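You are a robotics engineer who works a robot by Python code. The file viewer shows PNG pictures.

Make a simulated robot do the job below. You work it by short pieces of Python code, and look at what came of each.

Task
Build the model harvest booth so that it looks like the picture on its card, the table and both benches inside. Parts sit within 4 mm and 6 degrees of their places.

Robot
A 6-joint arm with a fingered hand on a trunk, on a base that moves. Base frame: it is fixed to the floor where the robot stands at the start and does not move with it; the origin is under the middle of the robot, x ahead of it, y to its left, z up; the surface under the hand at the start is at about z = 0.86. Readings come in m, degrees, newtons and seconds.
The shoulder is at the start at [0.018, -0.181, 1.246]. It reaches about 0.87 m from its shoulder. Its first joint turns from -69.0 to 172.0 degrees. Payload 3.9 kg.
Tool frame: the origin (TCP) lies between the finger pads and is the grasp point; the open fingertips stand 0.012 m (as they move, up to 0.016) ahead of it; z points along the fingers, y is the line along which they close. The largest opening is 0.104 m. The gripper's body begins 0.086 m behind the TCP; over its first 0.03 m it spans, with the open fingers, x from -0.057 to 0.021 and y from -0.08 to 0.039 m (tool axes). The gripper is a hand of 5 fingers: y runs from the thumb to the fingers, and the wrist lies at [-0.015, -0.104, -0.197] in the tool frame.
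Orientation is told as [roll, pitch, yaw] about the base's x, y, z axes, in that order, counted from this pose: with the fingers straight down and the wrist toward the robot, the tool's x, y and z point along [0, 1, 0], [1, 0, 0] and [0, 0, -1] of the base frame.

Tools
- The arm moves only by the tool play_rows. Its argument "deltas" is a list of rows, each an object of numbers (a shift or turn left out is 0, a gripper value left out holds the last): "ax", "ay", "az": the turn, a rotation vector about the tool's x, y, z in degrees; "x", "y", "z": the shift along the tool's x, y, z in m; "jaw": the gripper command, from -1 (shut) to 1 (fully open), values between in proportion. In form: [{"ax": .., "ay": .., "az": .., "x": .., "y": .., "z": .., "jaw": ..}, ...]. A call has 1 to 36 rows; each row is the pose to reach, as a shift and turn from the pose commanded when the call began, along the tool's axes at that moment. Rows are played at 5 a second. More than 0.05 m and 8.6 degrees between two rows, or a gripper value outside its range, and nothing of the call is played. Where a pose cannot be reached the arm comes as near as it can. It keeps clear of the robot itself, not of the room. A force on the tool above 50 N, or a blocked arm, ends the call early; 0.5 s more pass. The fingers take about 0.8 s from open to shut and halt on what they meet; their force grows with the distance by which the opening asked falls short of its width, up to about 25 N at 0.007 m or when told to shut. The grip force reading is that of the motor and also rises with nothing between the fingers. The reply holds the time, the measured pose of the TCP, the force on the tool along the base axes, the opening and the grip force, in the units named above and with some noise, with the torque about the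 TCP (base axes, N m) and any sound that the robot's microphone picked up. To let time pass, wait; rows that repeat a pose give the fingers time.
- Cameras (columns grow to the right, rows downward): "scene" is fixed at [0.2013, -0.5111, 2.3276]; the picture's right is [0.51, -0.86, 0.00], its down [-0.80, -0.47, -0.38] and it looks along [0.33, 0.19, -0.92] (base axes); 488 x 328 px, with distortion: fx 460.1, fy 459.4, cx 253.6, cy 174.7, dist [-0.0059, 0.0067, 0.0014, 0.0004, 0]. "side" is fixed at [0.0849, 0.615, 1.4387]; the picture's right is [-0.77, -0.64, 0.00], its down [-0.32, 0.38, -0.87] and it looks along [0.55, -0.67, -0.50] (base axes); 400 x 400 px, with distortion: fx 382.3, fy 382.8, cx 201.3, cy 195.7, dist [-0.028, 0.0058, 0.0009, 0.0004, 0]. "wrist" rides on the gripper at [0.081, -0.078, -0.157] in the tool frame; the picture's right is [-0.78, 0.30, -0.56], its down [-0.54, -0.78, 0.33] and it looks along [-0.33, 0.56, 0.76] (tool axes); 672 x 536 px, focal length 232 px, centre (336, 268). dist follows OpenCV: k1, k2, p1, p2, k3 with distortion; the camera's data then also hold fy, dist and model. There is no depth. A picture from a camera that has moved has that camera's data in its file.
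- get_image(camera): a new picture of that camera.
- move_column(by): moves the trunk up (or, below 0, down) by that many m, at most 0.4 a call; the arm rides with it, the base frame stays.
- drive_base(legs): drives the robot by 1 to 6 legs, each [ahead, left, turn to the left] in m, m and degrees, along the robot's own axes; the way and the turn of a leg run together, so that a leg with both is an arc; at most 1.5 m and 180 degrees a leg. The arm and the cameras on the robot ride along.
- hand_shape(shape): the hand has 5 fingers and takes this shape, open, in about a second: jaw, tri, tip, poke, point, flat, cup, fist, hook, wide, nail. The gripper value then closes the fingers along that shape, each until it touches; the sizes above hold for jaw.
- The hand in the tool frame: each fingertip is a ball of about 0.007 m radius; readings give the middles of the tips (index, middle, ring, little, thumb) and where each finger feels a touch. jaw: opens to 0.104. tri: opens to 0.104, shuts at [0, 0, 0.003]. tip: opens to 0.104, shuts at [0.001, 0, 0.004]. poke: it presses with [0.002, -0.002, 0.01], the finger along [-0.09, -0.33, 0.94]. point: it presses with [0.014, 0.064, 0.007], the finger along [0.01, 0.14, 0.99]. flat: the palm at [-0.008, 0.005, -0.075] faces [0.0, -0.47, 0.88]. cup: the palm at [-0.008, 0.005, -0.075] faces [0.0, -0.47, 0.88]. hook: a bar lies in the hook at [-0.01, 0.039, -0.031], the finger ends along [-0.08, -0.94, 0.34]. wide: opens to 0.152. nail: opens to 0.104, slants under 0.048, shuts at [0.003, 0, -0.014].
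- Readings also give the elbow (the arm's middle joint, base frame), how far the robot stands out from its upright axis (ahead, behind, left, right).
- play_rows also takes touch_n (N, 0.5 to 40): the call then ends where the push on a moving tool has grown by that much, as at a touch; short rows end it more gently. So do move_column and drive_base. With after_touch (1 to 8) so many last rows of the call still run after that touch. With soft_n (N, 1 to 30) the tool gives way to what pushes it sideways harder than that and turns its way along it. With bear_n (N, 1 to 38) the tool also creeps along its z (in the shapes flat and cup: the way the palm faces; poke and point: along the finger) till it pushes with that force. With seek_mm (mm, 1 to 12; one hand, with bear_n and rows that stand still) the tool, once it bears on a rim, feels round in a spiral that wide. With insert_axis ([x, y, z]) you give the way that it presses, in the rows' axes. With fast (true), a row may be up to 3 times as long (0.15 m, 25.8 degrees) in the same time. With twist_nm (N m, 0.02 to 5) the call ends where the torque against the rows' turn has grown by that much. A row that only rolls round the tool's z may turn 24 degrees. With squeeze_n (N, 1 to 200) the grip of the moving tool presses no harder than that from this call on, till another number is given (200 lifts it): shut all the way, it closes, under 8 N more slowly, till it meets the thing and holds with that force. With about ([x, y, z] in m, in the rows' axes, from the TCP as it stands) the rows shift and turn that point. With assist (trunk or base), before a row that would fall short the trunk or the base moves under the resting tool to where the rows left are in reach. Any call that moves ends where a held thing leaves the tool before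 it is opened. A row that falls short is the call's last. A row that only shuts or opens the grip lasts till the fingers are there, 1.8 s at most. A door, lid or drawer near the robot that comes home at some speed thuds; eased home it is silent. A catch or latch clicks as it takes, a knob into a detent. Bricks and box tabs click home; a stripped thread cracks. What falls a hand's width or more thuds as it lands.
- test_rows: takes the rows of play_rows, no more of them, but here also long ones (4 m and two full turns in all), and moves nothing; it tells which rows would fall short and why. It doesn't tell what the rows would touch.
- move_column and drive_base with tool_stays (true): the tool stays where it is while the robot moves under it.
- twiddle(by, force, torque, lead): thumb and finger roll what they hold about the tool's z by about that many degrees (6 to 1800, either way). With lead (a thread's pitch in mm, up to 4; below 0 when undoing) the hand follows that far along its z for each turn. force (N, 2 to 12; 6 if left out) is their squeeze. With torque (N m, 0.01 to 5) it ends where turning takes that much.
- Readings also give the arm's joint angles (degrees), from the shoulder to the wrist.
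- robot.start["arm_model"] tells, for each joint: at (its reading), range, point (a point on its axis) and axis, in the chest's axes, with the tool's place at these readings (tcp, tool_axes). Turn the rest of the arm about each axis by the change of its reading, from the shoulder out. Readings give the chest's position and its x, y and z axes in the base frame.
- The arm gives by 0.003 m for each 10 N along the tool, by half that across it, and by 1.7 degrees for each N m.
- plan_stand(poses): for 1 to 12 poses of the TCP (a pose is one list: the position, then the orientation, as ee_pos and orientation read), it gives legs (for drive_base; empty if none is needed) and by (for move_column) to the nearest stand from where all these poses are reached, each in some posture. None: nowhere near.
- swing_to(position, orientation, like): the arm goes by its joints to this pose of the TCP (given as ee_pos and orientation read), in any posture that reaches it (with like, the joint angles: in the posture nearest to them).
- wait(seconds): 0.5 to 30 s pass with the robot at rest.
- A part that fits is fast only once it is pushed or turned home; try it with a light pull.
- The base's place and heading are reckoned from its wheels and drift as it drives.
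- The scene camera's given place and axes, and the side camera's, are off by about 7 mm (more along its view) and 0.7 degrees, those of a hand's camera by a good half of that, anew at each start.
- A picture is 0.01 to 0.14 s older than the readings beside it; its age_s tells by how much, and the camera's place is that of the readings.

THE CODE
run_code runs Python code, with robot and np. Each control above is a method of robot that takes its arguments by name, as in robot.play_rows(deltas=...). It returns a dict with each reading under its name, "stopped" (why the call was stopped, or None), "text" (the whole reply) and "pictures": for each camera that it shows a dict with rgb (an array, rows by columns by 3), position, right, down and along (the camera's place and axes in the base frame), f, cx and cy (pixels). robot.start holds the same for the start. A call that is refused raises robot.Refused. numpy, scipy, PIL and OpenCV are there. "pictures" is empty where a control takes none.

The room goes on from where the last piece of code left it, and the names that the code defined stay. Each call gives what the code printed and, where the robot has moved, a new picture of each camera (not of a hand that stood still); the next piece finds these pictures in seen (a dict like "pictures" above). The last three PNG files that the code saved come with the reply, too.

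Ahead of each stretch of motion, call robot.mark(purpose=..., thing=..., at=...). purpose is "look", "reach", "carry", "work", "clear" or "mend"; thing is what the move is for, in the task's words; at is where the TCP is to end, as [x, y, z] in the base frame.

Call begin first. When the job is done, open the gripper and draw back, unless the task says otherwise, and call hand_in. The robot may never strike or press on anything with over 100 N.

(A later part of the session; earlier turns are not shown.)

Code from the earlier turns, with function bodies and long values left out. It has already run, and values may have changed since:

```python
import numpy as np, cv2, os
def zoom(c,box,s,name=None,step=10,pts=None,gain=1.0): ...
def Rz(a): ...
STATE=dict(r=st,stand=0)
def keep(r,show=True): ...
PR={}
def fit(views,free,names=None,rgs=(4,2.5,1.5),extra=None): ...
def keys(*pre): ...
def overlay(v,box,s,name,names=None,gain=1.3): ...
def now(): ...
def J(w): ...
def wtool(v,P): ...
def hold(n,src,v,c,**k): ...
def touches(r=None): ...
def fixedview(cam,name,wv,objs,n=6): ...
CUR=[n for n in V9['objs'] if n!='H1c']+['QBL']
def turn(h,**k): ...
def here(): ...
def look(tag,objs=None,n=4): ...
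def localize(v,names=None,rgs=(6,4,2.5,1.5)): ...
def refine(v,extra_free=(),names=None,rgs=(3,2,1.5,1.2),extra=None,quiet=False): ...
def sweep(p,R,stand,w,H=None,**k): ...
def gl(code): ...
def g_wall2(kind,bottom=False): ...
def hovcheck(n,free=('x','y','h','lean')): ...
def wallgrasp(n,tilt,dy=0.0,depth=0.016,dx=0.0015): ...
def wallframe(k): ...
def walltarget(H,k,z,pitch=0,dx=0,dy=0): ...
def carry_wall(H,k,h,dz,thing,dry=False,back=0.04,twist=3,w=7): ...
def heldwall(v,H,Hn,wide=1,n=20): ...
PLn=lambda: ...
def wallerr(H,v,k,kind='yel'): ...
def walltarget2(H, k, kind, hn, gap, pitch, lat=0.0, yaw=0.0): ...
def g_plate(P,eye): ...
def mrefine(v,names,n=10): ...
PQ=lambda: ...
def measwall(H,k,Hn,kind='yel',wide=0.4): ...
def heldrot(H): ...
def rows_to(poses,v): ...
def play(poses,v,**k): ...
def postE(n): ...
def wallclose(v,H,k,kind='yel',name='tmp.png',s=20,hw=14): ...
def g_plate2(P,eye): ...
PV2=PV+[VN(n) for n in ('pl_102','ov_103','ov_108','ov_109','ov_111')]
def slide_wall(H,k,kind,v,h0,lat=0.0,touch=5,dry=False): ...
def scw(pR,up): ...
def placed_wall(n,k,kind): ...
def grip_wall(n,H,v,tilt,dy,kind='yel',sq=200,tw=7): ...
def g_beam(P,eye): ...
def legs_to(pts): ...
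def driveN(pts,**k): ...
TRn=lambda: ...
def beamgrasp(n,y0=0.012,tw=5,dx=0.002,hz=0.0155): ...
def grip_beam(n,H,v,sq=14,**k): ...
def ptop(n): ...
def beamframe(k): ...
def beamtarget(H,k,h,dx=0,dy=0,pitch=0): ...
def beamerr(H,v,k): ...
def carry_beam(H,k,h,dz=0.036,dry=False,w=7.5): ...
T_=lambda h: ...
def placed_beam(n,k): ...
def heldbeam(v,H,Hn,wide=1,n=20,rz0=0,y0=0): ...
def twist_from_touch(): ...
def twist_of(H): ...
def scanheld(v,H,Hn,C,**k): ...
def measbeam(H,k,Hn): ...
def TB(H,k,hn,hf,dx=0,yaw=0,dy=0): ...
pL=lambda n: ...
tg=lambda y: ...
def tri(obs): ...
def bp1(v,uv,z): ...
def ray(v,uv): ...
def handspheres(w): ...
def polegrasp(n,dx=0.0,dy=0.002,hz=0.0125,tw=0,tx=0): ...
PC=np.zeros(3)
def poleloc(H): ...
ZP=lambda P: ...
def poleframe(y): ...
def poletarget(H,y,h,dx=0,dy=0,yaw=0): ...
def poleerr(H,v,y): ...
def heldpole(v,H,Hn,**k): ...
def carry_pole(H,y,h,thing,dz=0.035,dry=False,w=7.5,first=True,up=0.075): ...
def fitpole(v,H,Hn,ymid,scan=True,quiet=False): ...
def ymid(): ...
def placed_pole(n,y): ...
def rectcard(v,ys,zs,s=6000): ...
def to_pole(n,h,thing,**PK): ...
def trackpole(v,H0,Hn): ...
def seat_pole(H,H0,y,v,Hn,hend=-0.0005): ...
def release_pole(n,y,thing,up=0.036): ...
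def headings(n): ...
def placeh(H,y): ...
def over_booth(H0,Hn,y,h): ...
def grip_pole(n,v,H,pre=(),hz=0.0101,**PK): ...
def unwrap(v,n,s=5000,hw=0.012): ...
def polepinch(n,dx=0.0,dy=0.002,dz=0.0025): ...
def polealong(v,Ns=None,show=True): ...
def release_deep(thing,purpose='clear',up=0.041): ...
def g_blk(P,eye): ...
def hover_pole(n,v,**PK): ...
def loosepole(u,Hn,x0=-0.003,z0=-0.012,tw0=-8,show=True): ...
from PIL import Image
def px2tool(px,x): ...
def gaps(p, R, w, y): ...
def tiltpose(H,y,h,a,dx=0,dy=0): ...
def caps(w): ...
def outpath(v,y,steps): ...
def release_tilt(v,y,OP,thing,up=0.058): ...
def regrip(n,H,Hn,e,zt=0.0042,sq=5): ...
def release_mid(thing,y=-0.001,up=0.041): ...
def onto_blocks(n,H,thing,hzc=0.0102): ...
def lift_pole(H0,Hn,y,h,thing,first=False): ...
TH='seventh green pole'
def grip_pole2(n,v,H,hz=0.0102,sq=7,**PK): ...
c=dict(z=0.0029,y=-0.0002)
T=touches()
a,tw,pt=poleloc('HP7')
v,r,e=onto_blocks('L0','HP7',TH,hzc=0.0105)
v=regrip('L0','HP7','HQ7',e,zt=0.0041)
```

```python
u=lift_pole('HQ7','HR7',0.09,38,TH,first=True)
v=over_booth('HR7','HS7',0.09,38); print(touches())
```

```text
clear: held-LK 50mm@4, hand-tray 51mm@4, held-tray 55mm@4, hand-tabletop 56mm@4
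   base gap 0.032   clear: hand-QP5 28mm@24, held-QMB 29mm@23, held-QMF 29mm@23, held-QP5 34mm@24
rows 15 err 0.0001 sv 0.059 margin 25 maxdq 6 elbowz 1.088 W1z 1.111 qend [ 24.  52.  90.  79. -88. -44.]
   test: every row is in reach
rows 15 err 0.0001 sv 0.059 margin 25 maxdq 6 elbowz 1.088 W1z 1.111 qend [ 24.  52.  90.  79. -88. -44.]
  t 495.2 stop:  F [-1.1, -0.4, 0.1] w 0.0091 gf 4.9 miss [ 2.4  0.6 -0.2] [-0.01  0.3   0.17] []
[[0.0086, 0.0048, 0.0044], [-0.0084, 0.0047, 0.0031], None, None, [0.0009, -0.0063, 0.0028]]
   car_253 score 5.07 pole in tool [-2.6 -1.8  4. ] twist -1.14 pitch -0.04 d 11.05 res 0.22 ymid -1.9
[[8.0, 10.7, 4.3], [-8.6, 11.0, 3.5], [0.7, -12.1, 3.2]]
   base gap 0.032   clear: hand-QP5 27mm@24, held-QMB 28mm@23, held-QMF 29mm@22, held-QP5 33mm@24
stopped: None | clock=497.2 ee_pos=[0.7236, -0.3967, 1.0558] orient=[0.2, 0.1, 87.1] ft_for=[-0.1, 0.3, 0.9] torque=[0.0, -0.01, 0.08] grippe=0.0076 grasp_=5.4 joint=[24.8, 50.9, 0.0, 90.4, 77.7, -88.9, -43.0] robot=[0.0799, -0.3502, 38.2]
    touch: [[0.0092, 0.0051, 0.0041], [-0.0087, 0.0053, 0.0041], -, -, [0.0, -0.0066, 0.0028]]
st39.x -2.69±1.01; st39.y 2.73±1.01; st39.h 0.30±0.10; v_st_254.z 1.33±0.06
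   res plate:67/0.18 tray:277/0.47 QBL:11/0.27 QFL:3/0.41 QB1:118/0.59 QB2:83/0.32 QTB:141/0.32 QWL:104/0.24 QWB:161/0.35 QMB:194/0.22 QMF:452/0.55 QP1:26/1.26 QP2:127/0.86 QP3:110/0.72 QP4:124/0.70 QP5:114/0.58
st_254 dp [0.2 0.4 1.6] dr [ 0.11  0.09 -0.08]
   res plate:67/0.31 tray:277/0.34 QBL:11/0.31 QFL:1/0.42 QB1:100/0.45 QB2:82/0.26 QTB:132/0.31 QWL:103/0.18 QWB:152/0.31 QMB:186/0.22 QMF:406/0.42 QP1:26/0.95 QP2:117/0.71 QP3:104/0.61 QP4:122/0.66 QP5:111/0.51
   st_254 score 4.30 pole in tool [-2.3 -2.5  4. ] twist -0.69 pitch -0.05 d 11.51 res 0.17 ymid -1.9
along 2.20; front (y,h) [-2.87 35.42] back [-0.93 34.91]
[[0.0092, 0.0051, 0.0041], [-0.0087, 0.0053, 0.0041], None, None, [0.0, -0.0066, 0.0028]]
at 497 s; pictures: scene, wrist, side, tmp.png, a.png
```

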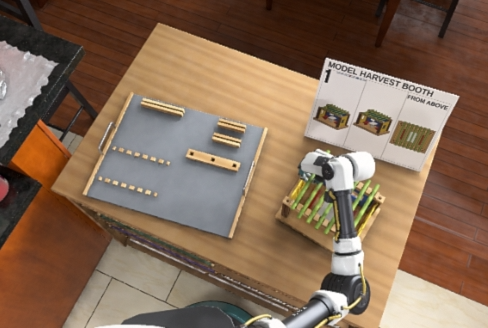

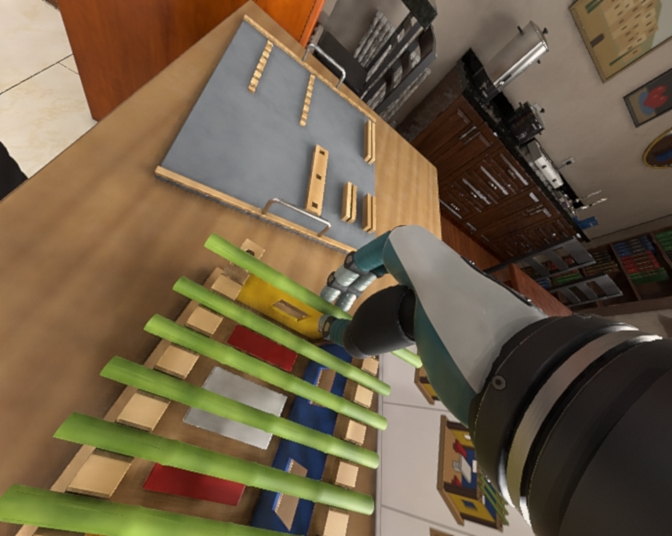

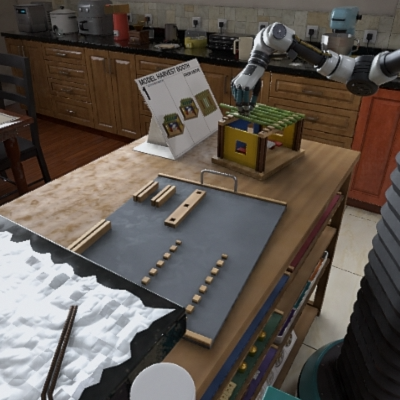

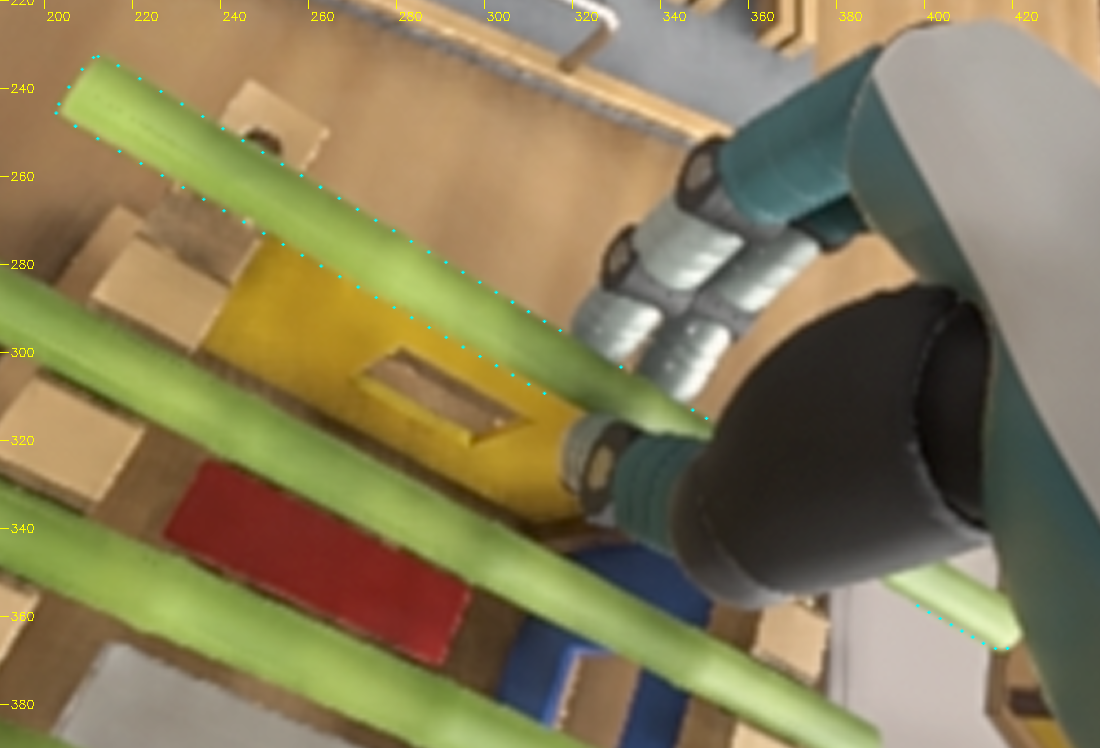

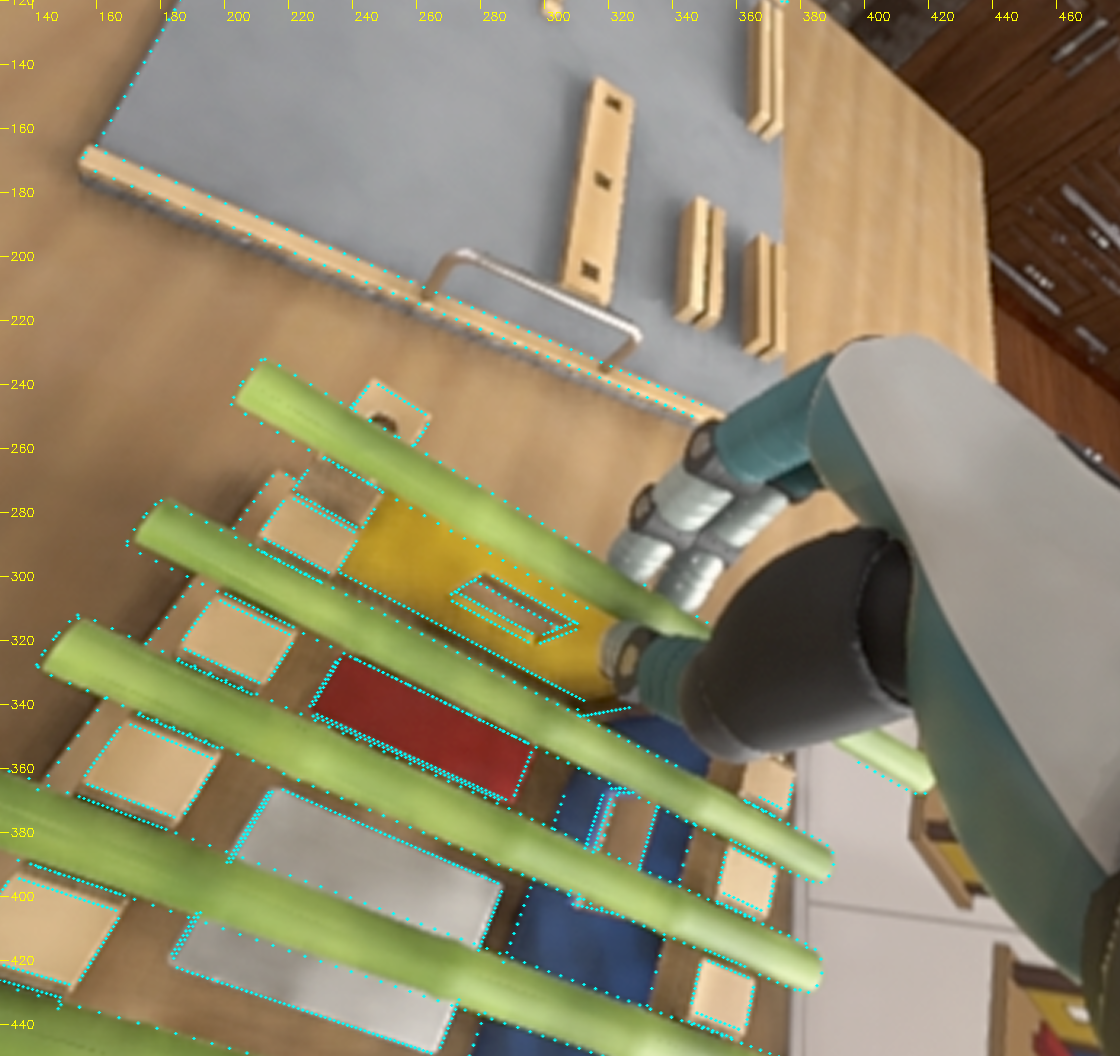

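```python
v,c,o=seat_pole('HS7','HS7',0.09,v,'HT7',hend=0.0)
p,R=wtool(v,PR); print(gaps(p,R,0.0085,0.09).round(1)); overlay(v,(150,190,440,400),4,'a.png',names=['HT7','QP5','QMF','QMB'])
OP=outpath(v,0.09,[(0.016,0),(0.016,0.002),(0.016,0.006)])
```

```text
clear: hand-QP5 6mm@7, hand-QWL 14mm@7, hand-QMB 31mm@7, hand-QP4 33mm@7
rows 8 err 0.0001 sv 0.061 margin 26 maxdq 2 elbowz 1.156 W1z 1.245 qend [ 22.  48.  88.  75. -86. -46.]
  t 499.5 stop:  F [-0.9, -0.1, -0.2] w 0.0073 gf 4.8 miss [-1.1 -0.2  1. ] [-0.   -0.15  0.32] []
[[0.0079, 0.0056, 0.0049], [-0.0078, 0.0048, 0.0042], None, None, [0.0011, -0.0066, 0.0032]]
seat_255 dp [ 0.8 -0.4  0.1] dr [0.24 0.23 0.1 ]
   res QFL:5/0.28 QB1:132/0.44 QB2:79/0.40 QTB:152/0.40 QWL:126/0.38 QWB:142/0.32 QMB:176/0.28 QMF:441/0.49 QP2:82/0.74 QP3:102/0.79 QP4:115/0.73 QP5:98/0.43
   seat_255 score 4.09 pole in tool [-2.4 -1.9  4. ] twist -0.43 pitch -0.05 d 12.08 res 0.37 ymid -1.9
along -0.13; front (y,h) [-0.16  1.26] back [0.27 0.99]
[ 5.2 -2.4  1.1]
0.016 0 -0.2 [2.1 1.4 4.6]
0.016 0.002 -0.6 [3.  2.4 4.5]
0.016 0.006 -0.6 [5.5 4.1 5.7]
at 499 s; pictures: scene, wrist, side, tmp.png, a.png
```

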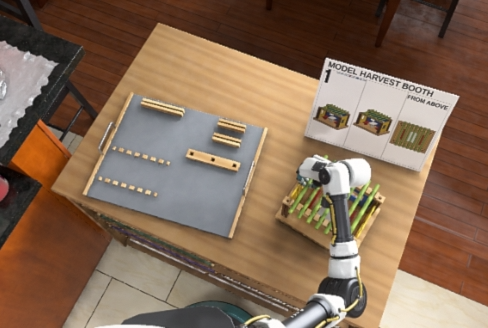

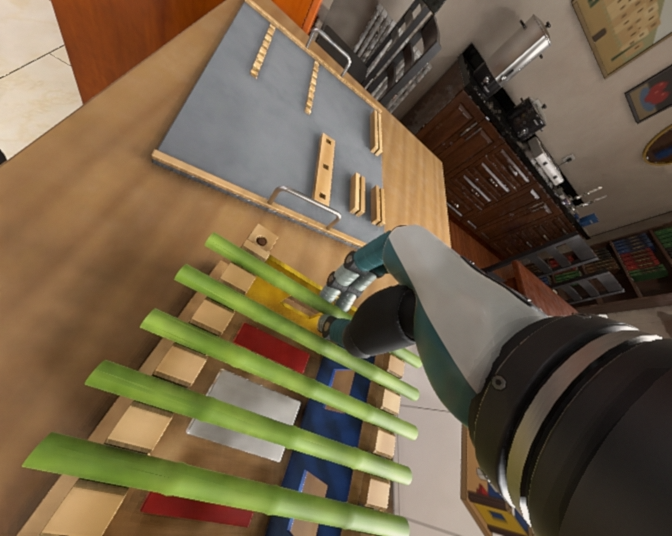

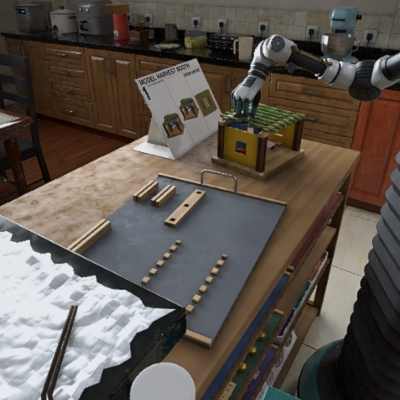

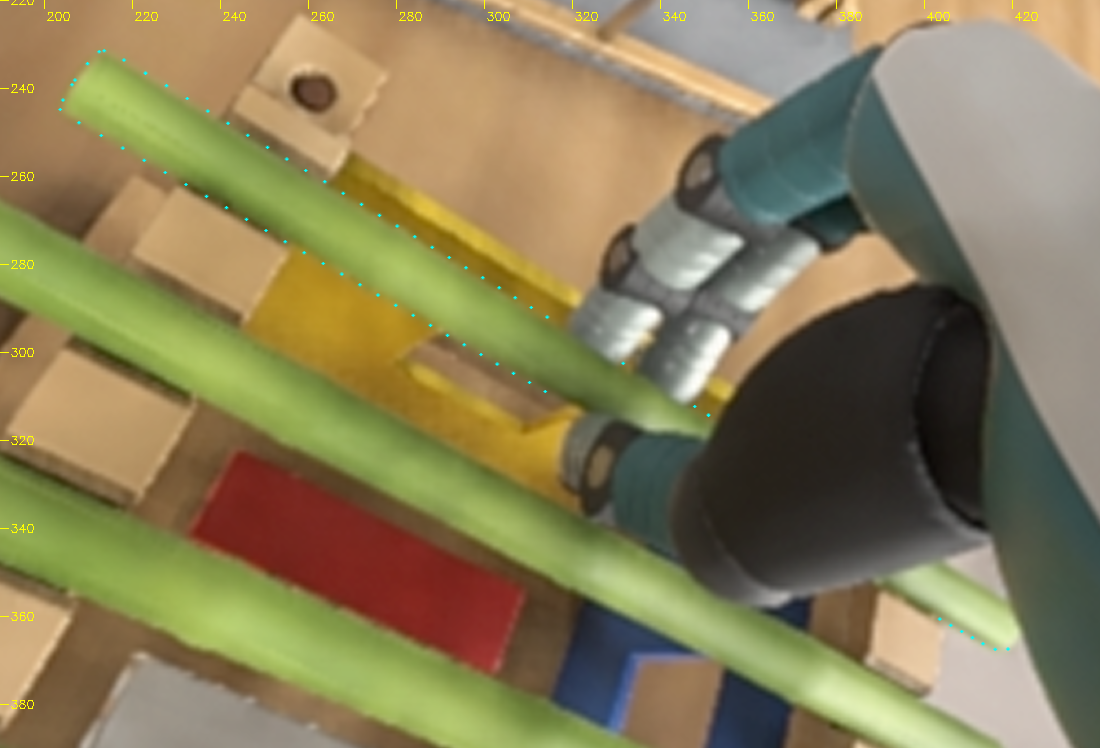

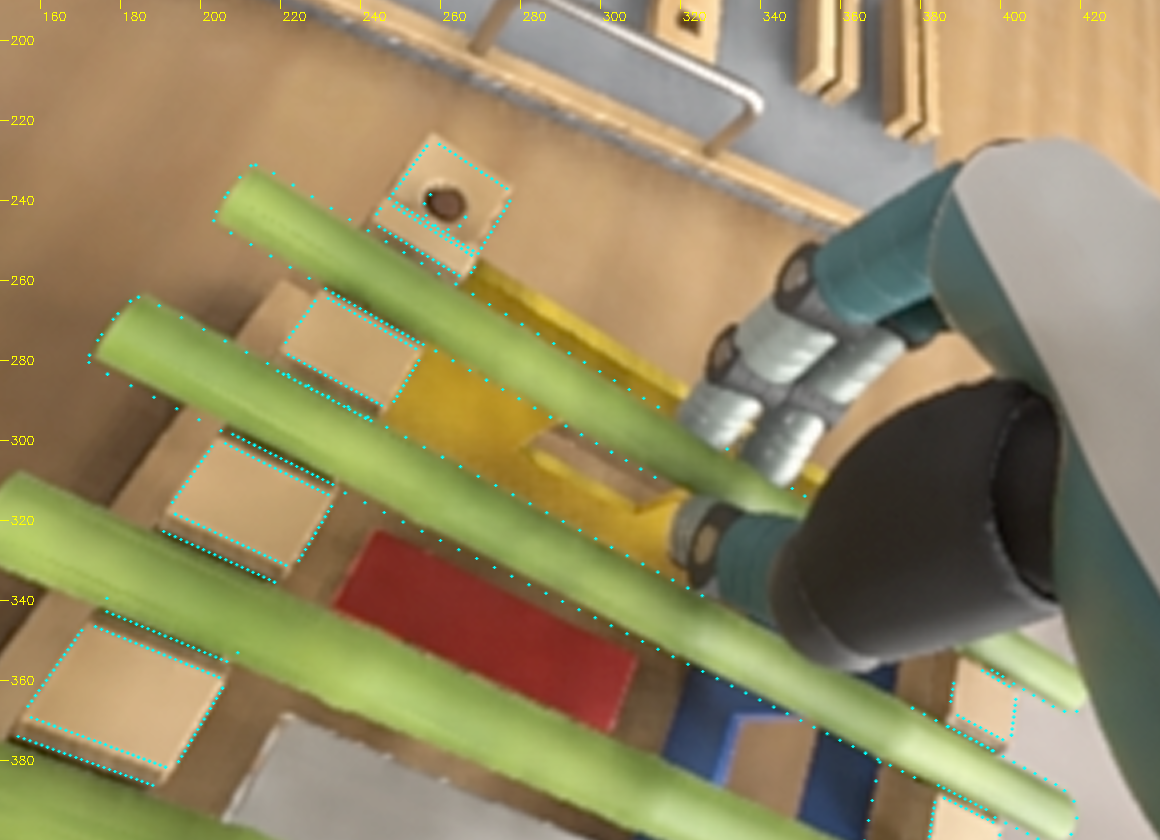

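```python
placed_pole('QP6',0.09)
rows=[dict(jaw=J(0.016),z=0.0003),dict(z=-0.0015),dict(z=-0.006),dict(z=-0.016),dict(z=-0.032),dict(z=-0.052,jaw=J(0.03)),dict(z=-0.074,x=0.004,jaw=J(0.05)),dict(z=-0.094,x=0.010,jaw=J(0.07)),dict(z=-0.109,x=0.016,jaw=J(0.09)),dict(z=-0.118,x=0.020,jaw=1),dict(z=-0.12,x=0.021,jaw=1)]
t=robot.test_rows(deltas=rows)['text']; print(t[:300]); assert t.startswith('every row')
p0,R0=now(); robot.mark(purpose='clear',thing=TH,at=(p0+R0@[0.021,0,-0.12]).tolist())
r=keep(robot.play_rows(deltas=rows)); STATE['pred']=None; print(touches())
v=look('fin'); mrefine(v,[m for m in PQ() if m[:2]!='QP'],n=6); polealong(v); PV2.append(v)
overlay(v,(120,220,440,500),3.5,'a.png',names=PQ()+['plate'],gain=1.3)
```

```text
every row is in reach
fingertips at the last pose, as now bent (base frame): [[0.692, -0.382, 1.137], [0.709, -0.382, 1.137], [0.725, -0.399, 1.205], [0.737, -0.401, 1.211], [0.699, -0.405, 1.138]]
stopped: None | clock=502.4 ee_pos=[0.7011, -0.3931, 1.1401] orient=[-0.2, -0.1, 86.7] ft_for=[-1.0, 0.0, -1.0] torque=[-0.03, 0.02, -0.06] grippe=0.0976 grasp_=0.1 joint=[27.2, 59.0, 0.0, 100.5, 85.7, -91.2, -31.6] robot=[0.0799, -0.3502, 38.2]
    joints allow a turn about the tool's z of: [90.0, -20.0]
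[None, None, None, None, None]
fin_256 dp [ 1.  -1.2  1.7] dr [ 0.23 -0.01 -0.  ]
   res QBL:16/0.47 QBR:20/0.36 QFL:16/0.38 QFR:33/0.26 QB1:69/0.46 QB2:94/0.53 QTB:101/0.23 QWR:90/0.20 QWL:138/0.32 QWB:84/0.39 QMB:147/0.16 QMF:394/0.50
   res QBL:16/0.55 QBR:20/0.33 QFL:16/0.36 QFR:33/0.32 QB1:69/0.53 QB2:94/0.58 QTB:101/0.20 QWB:84/0.36 QMF:396/0.50 QMB:157/0.18 QWR:90/0.31 QWL:138/0.28 QP0:39/0.84 QP1:129/0.70 QP2:134/0.42 QP3:131/0.62 QP4:119/0.65 QP5:92/0.75 QP6:98/0.68
   QP0 along 0.9±2.1 side -0.4 up 0.1 yaw 0.1
   QP1 along -0.1±0.6 side -0.3 up 0.1 yaw -0.1
   QP2 along 0.5±1.0 side -0.9 up 0.2 yaw 0.1
   QP3 along -1.3±1.3 side -0.2 up 0.0 yaw 0.2
   QP4 along 0.0±0.8 side 0.1 up 0.0 yaw 0.2
   QP5 along 0.9±0.9 side -0.5 up -0.0 yaw 0.2
   QP6 along -0.7±1.9 side 0.6 up 0.2 yaw 0.0
at 503 s; pictures: scene, wrist, side, b.png, a.png
```

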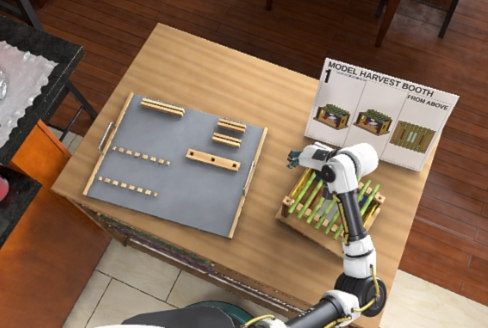

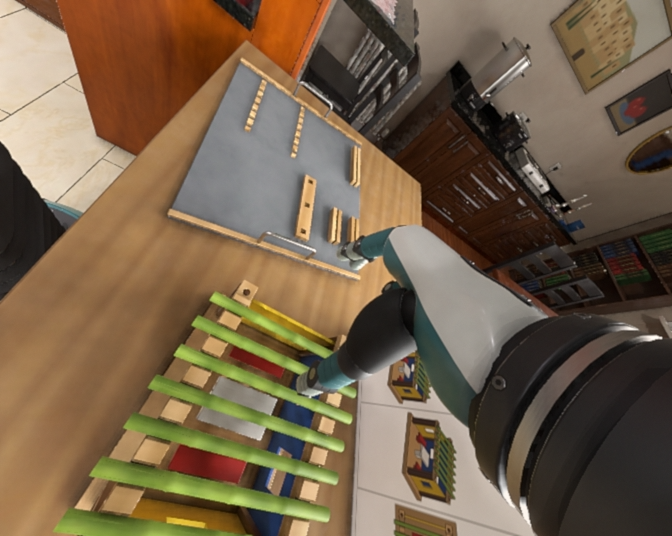

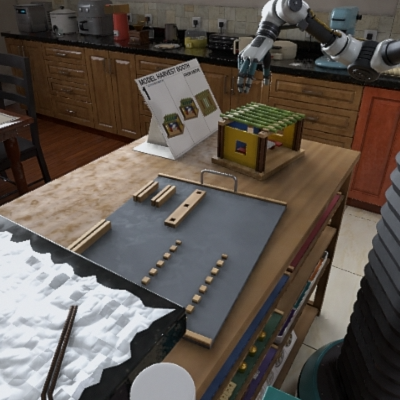

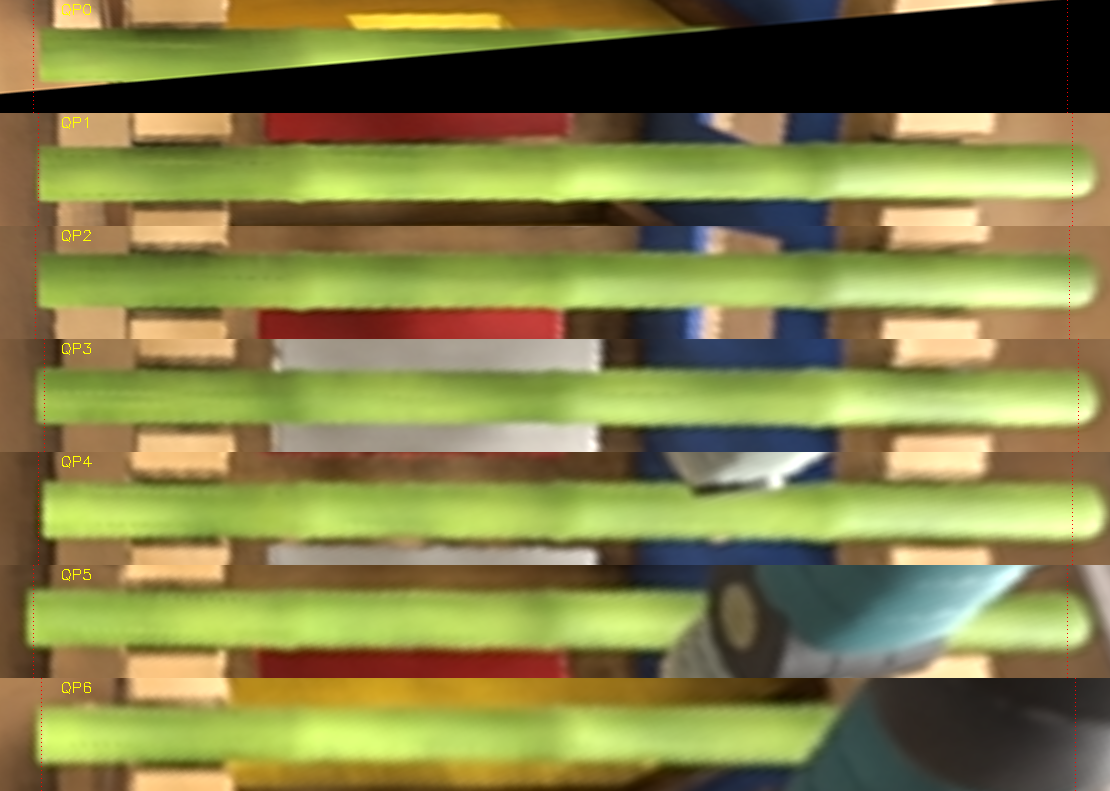

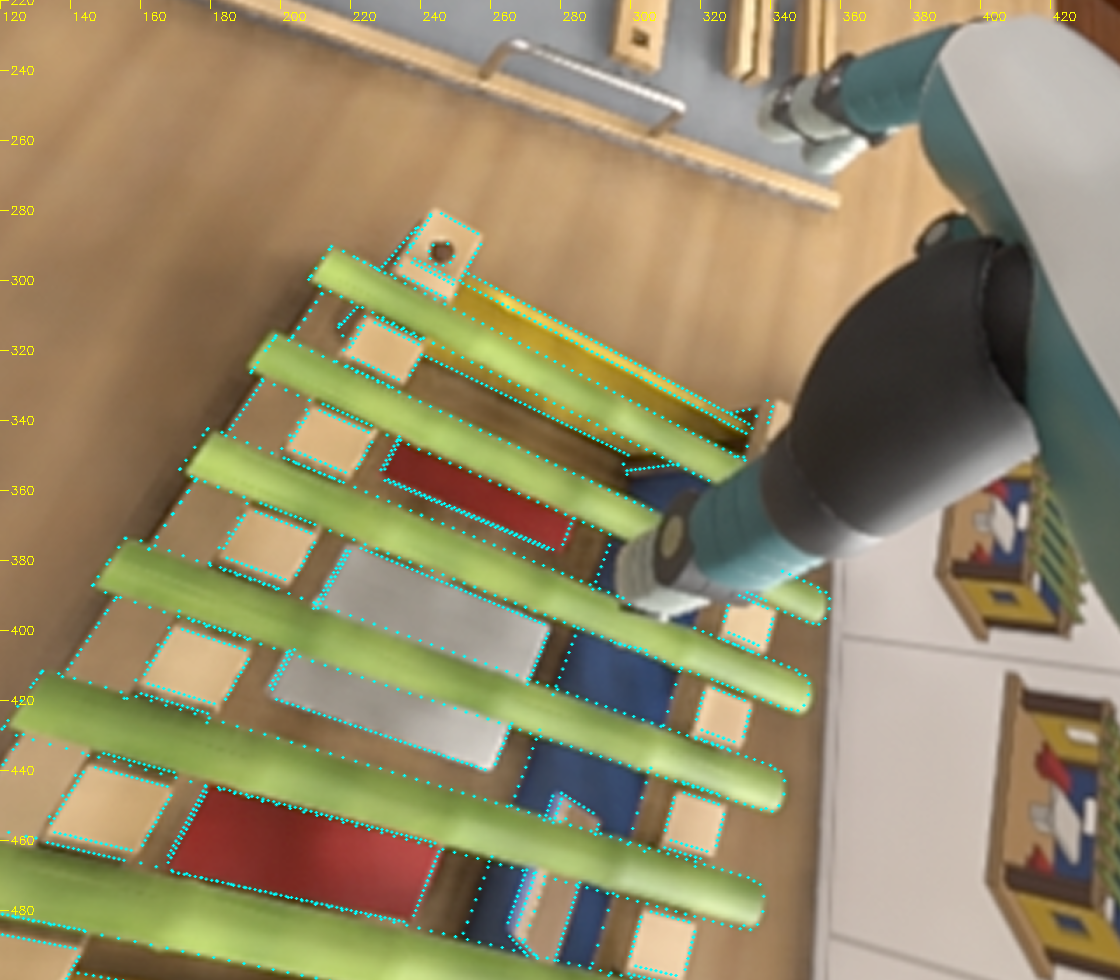

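```python
for n in PQ():
    print(n,{k.split('.')[1]:(round(float(PR[k])*1e3,1) if k.split('.')[1] in 'xyz' else round(float(PR[k]),2)) for k in keys(n)})
sv_=fixedview('side','sidefin',v,PQ()+['plate'],n=12); overlay(sv_,(200,90,320,180),9,'tmp.png',gain=1.6)
Image.fromarray(zoom(sv_,(135,55,320,180),6,gain=1.6)).save('b.png')
sc_=fixedview('scene','scenefin',v,PQ()+['plate'],n=12); Image.fromarray(zoom(sc_,(260,50,470,275),5,gain=1.1)).save('c.png')
```

```text
QBL {'x': 0.2, 'y': -0.0, 'z': 0.0, 'rx': -0.09, 'ry': 0.02, 'rz': -0.01}
QBR {'x': -0.1, 'y': 0.2, 'z': 0.0, 'rx': 0.03, 'ry': 0.03, 'rz': -0.52}
QFL {'x': -0.2, 'y': 0.6, 'z': -0.0, 'rx': 0.2, 'ry': 0.09, 'rz': -0.1}
QFR {'x': 0.1, 'y': 0.0, 'z': 0.0, 'rx': 0.03, 'ry': 0.08, 'rz': 0.38}
QB1 {'x': -0.3, 'y': 0.0, 'z': -0.2, 'rx': 0.31, 'ry': 0.14, 'rz': 0.22}
QB2 {'x': -0.4, 'y': -0.2, 'z': 0.0, 'rx': 0.85, 'ry': -0.36, 'rz': 0.69}
QTB {'x': 0.5, 'y': -0.1, 'z': -0.2, 'rx': -0.15, 'ry': 0.03, 'rz': -0.92}
QWR {'x': 0.1, 'rx': -0.24, 'y': 0.1, 'ry': 0.02, 'z': 0.2, 'rz': 0.45}
QWL {'x': 0.7, 'rx': -0.27, 'y': 0.2, 'ry': 0.12, 'z': 0.5, 'rz': 0.25}
QWB {'x': -0.1, 'rx': -0.26, 'y': 0.6, 'ry': 0.27, 'z': 0.2, 'rz': -0.39}
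QMB {'x': -0.2, 'rx': -0.3, 'y': 0.4, 'ry': -0.03, 'z': -0.3, 'rz': -0.07}
QMF {'x': 0.3, 'rx': -0.35, 'y': -0.3, 'ry': -0.06, 'z': -0.4, 'rz': -0.01}
QP0 {'x': 0.9, 'y': -0.4, 'z': 0.1, 'rz': 0.09, 'ry': 0.03}
QP1 {'x': -0.1, 'y': -0.3, 'z': 0.1, 'rz': -0.07, 'ry': -0.02}
QP2 {'x': 0.5, 'y': -0.9, 'z': 0.2, 'rz': 0.11, 'ry': -0.0}
QP3 {'x': -1.3, 'y': -0.2, 'z': 0.0, 'rz': 0.23, 'ry': -0.01}
QP4 {'x': 0.0, 'y': 0.1, 'z': 0.0, 'rz': 0.23, 'ry': 0.0}
QP5 {'x': 0.9, 'y': -0.5, 'z': -0.0, 'rz': 0.15, 'ry': -0.05}
QP6 {'x': -0.7, 'y': 0.6, 'z': 0.2, 'rz': 0.01, 'ry': -0.0}
at 509 s; pictures: tmp.png, b.png, c.png
```

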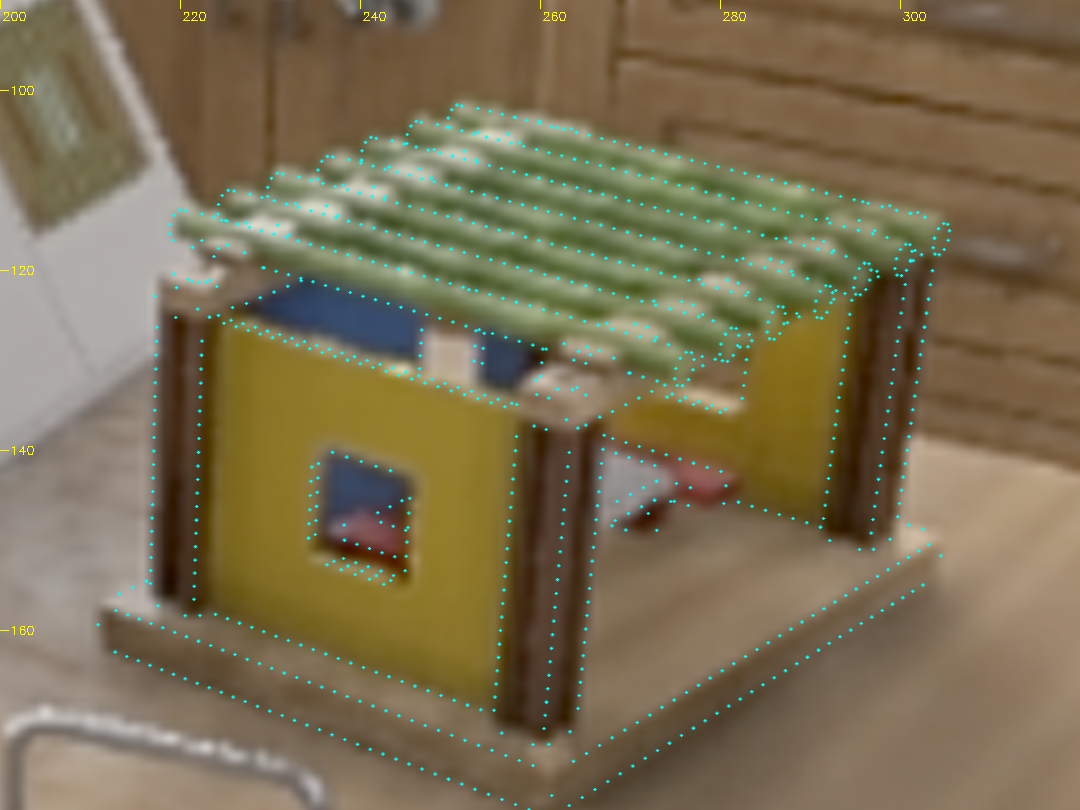

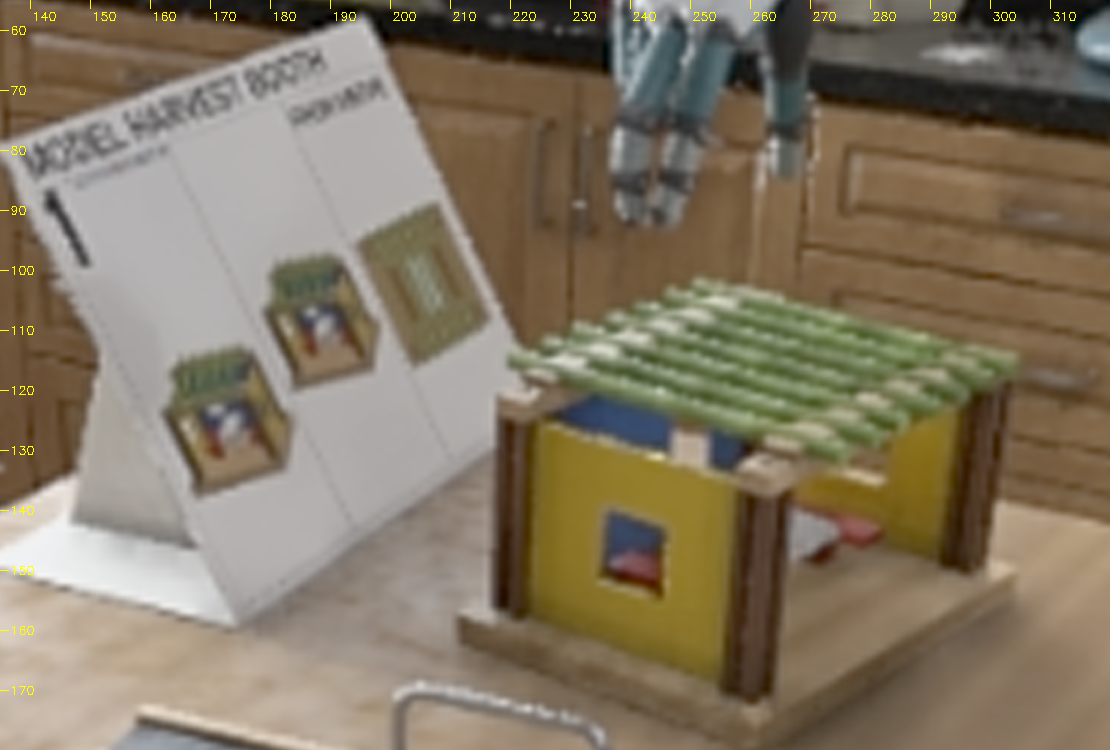

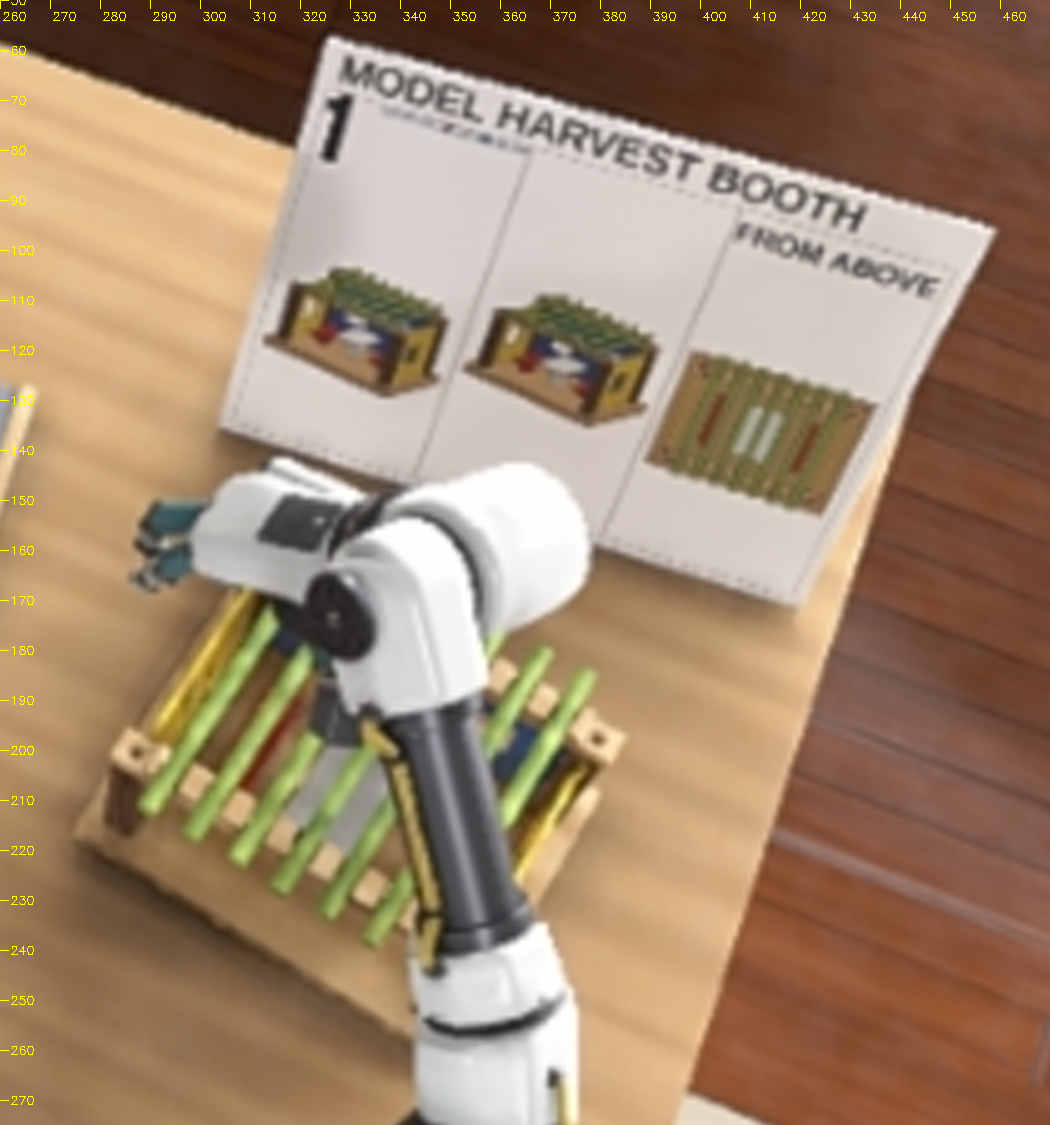

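```python
ns=[n for n in PQ() if n[:2]!='QP']; old={k:PR[k] for k in keys(*ns)}
sd=fit([v],keys(*ns),names=ns,rgs=(2.5,1.5))
print('largest offsets now: %.1f mm, %.1f deg'%(max(abs(PR[k]) for k in old if k.split('.')[1] in('x','y','z'))*1e3,max(abs(PR[k]) for k in old if k.split('.')[1][0]=='r')))
p0,R0=now(); a=sweep(p0,R0,(*here(),62),0.104); assert a>0.05
x0,y0=here(); tgt=Rz(62-STATE['r']['robot x, y, heading'][2])@(p0-[x0,y0,0])+[x0,y0,0]
robot.mark(purpose='clear',thing='model harvest booth',at=tgt.tolist())
r=turn(62)
v=look('end'); localize(v,PLn(),rgs=(10,7,4,2.5,1.5))
sc_=fixedview('scene','sceneend',v,PQ()+['plate'],n=12); Image.fromarray(zoom(sc_,(260,50,470,275),5,gain=1.1)).save('c.png'); overlay(sc_,(265,140,395,270),8,'b.png',gain=1.1)
```

```text
largest offsets now: 0.7 mm, 1.2 deg
   base gap 0.034   clear: hand-QP6 107mm@5, hand-QP4 107mm@0, hand-QP5 107mm@2, hand-QP3 111mm@0
stopped: None | clock=512.6 ee_pos=[0.6663, -0.1436, 1.1406] orient=[-0.2, 0.0, 110.1] ft_for=[-1.1, 0.6, -0.4] torque=[0.0, 0.01, 0.0] grippe=0.0977 grasp_=0.0 joint=[27.3, 58.9, 0.0, 100.4, 85.6, -91.4, -31.6] robot=[0.0807, -0.3502, 61.3]
st40.x -2.62±1.06; st40.y 4.59±1.03; st40.h 0.22±0.10; v_end_257.z -0.12±0.33
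   res plate:117/0.22 tray:283/0.17 QFL:123/0.10 QWL:30/1.47 QMF:28/0.72
at 516 s; pictures: scene, wrist, side, c.png, b.png
```

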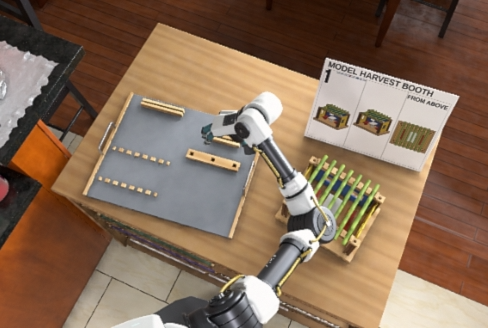

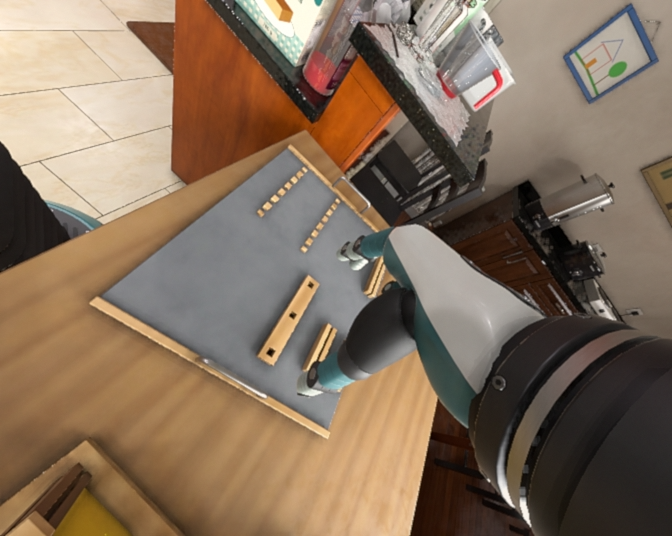

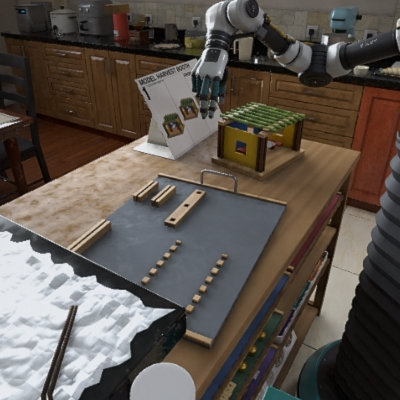

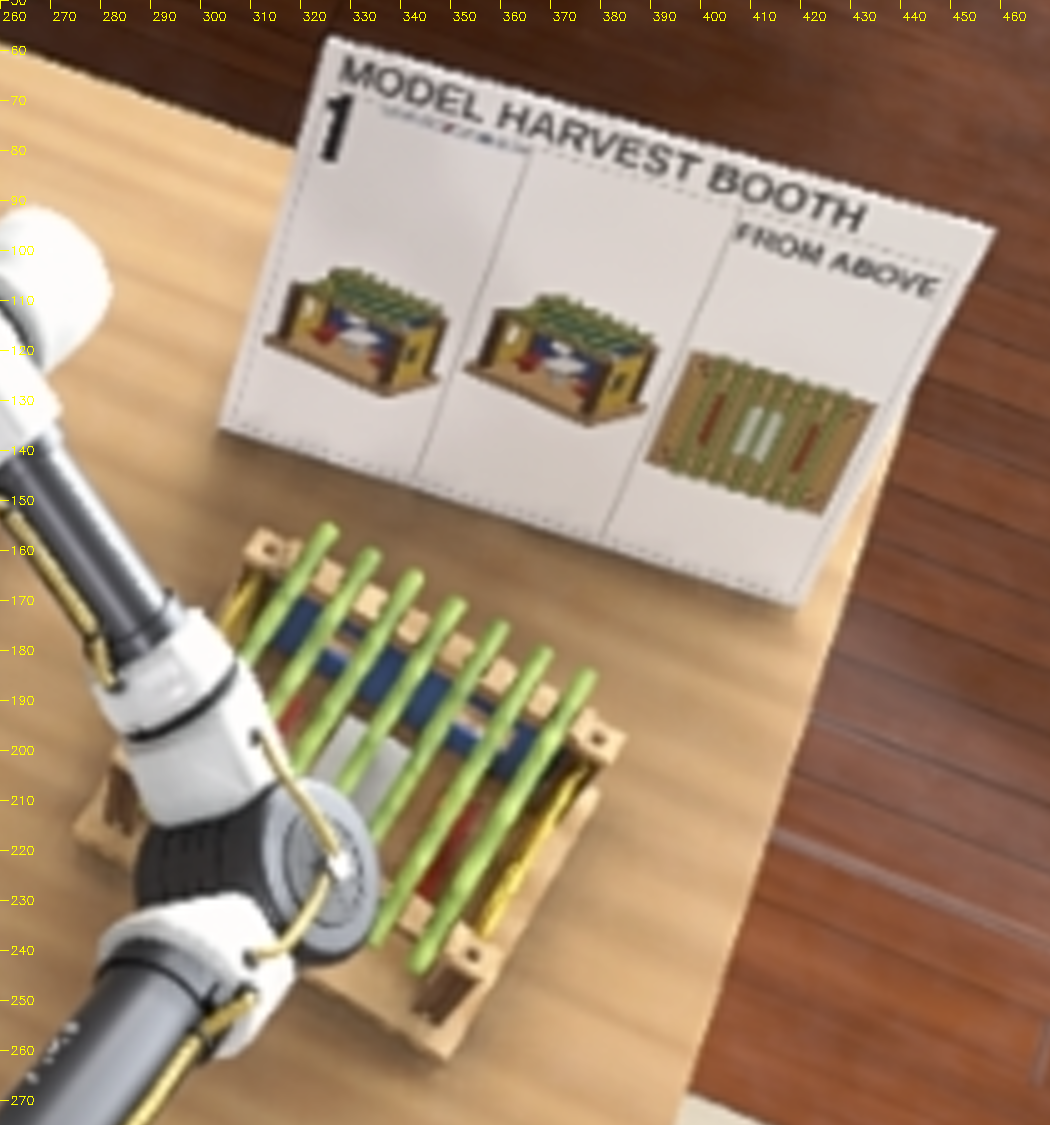

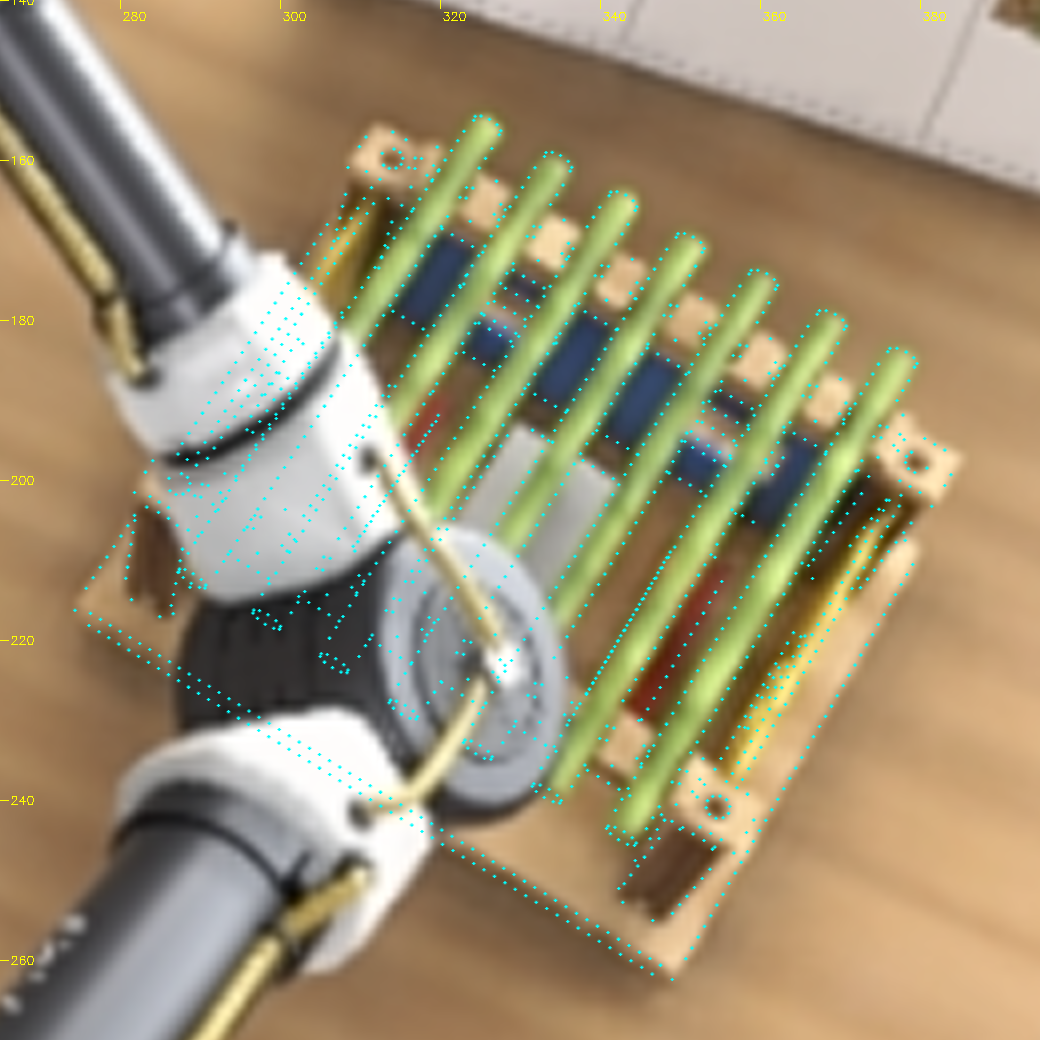

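Request:
hand_in()

```text
Handed in.
```

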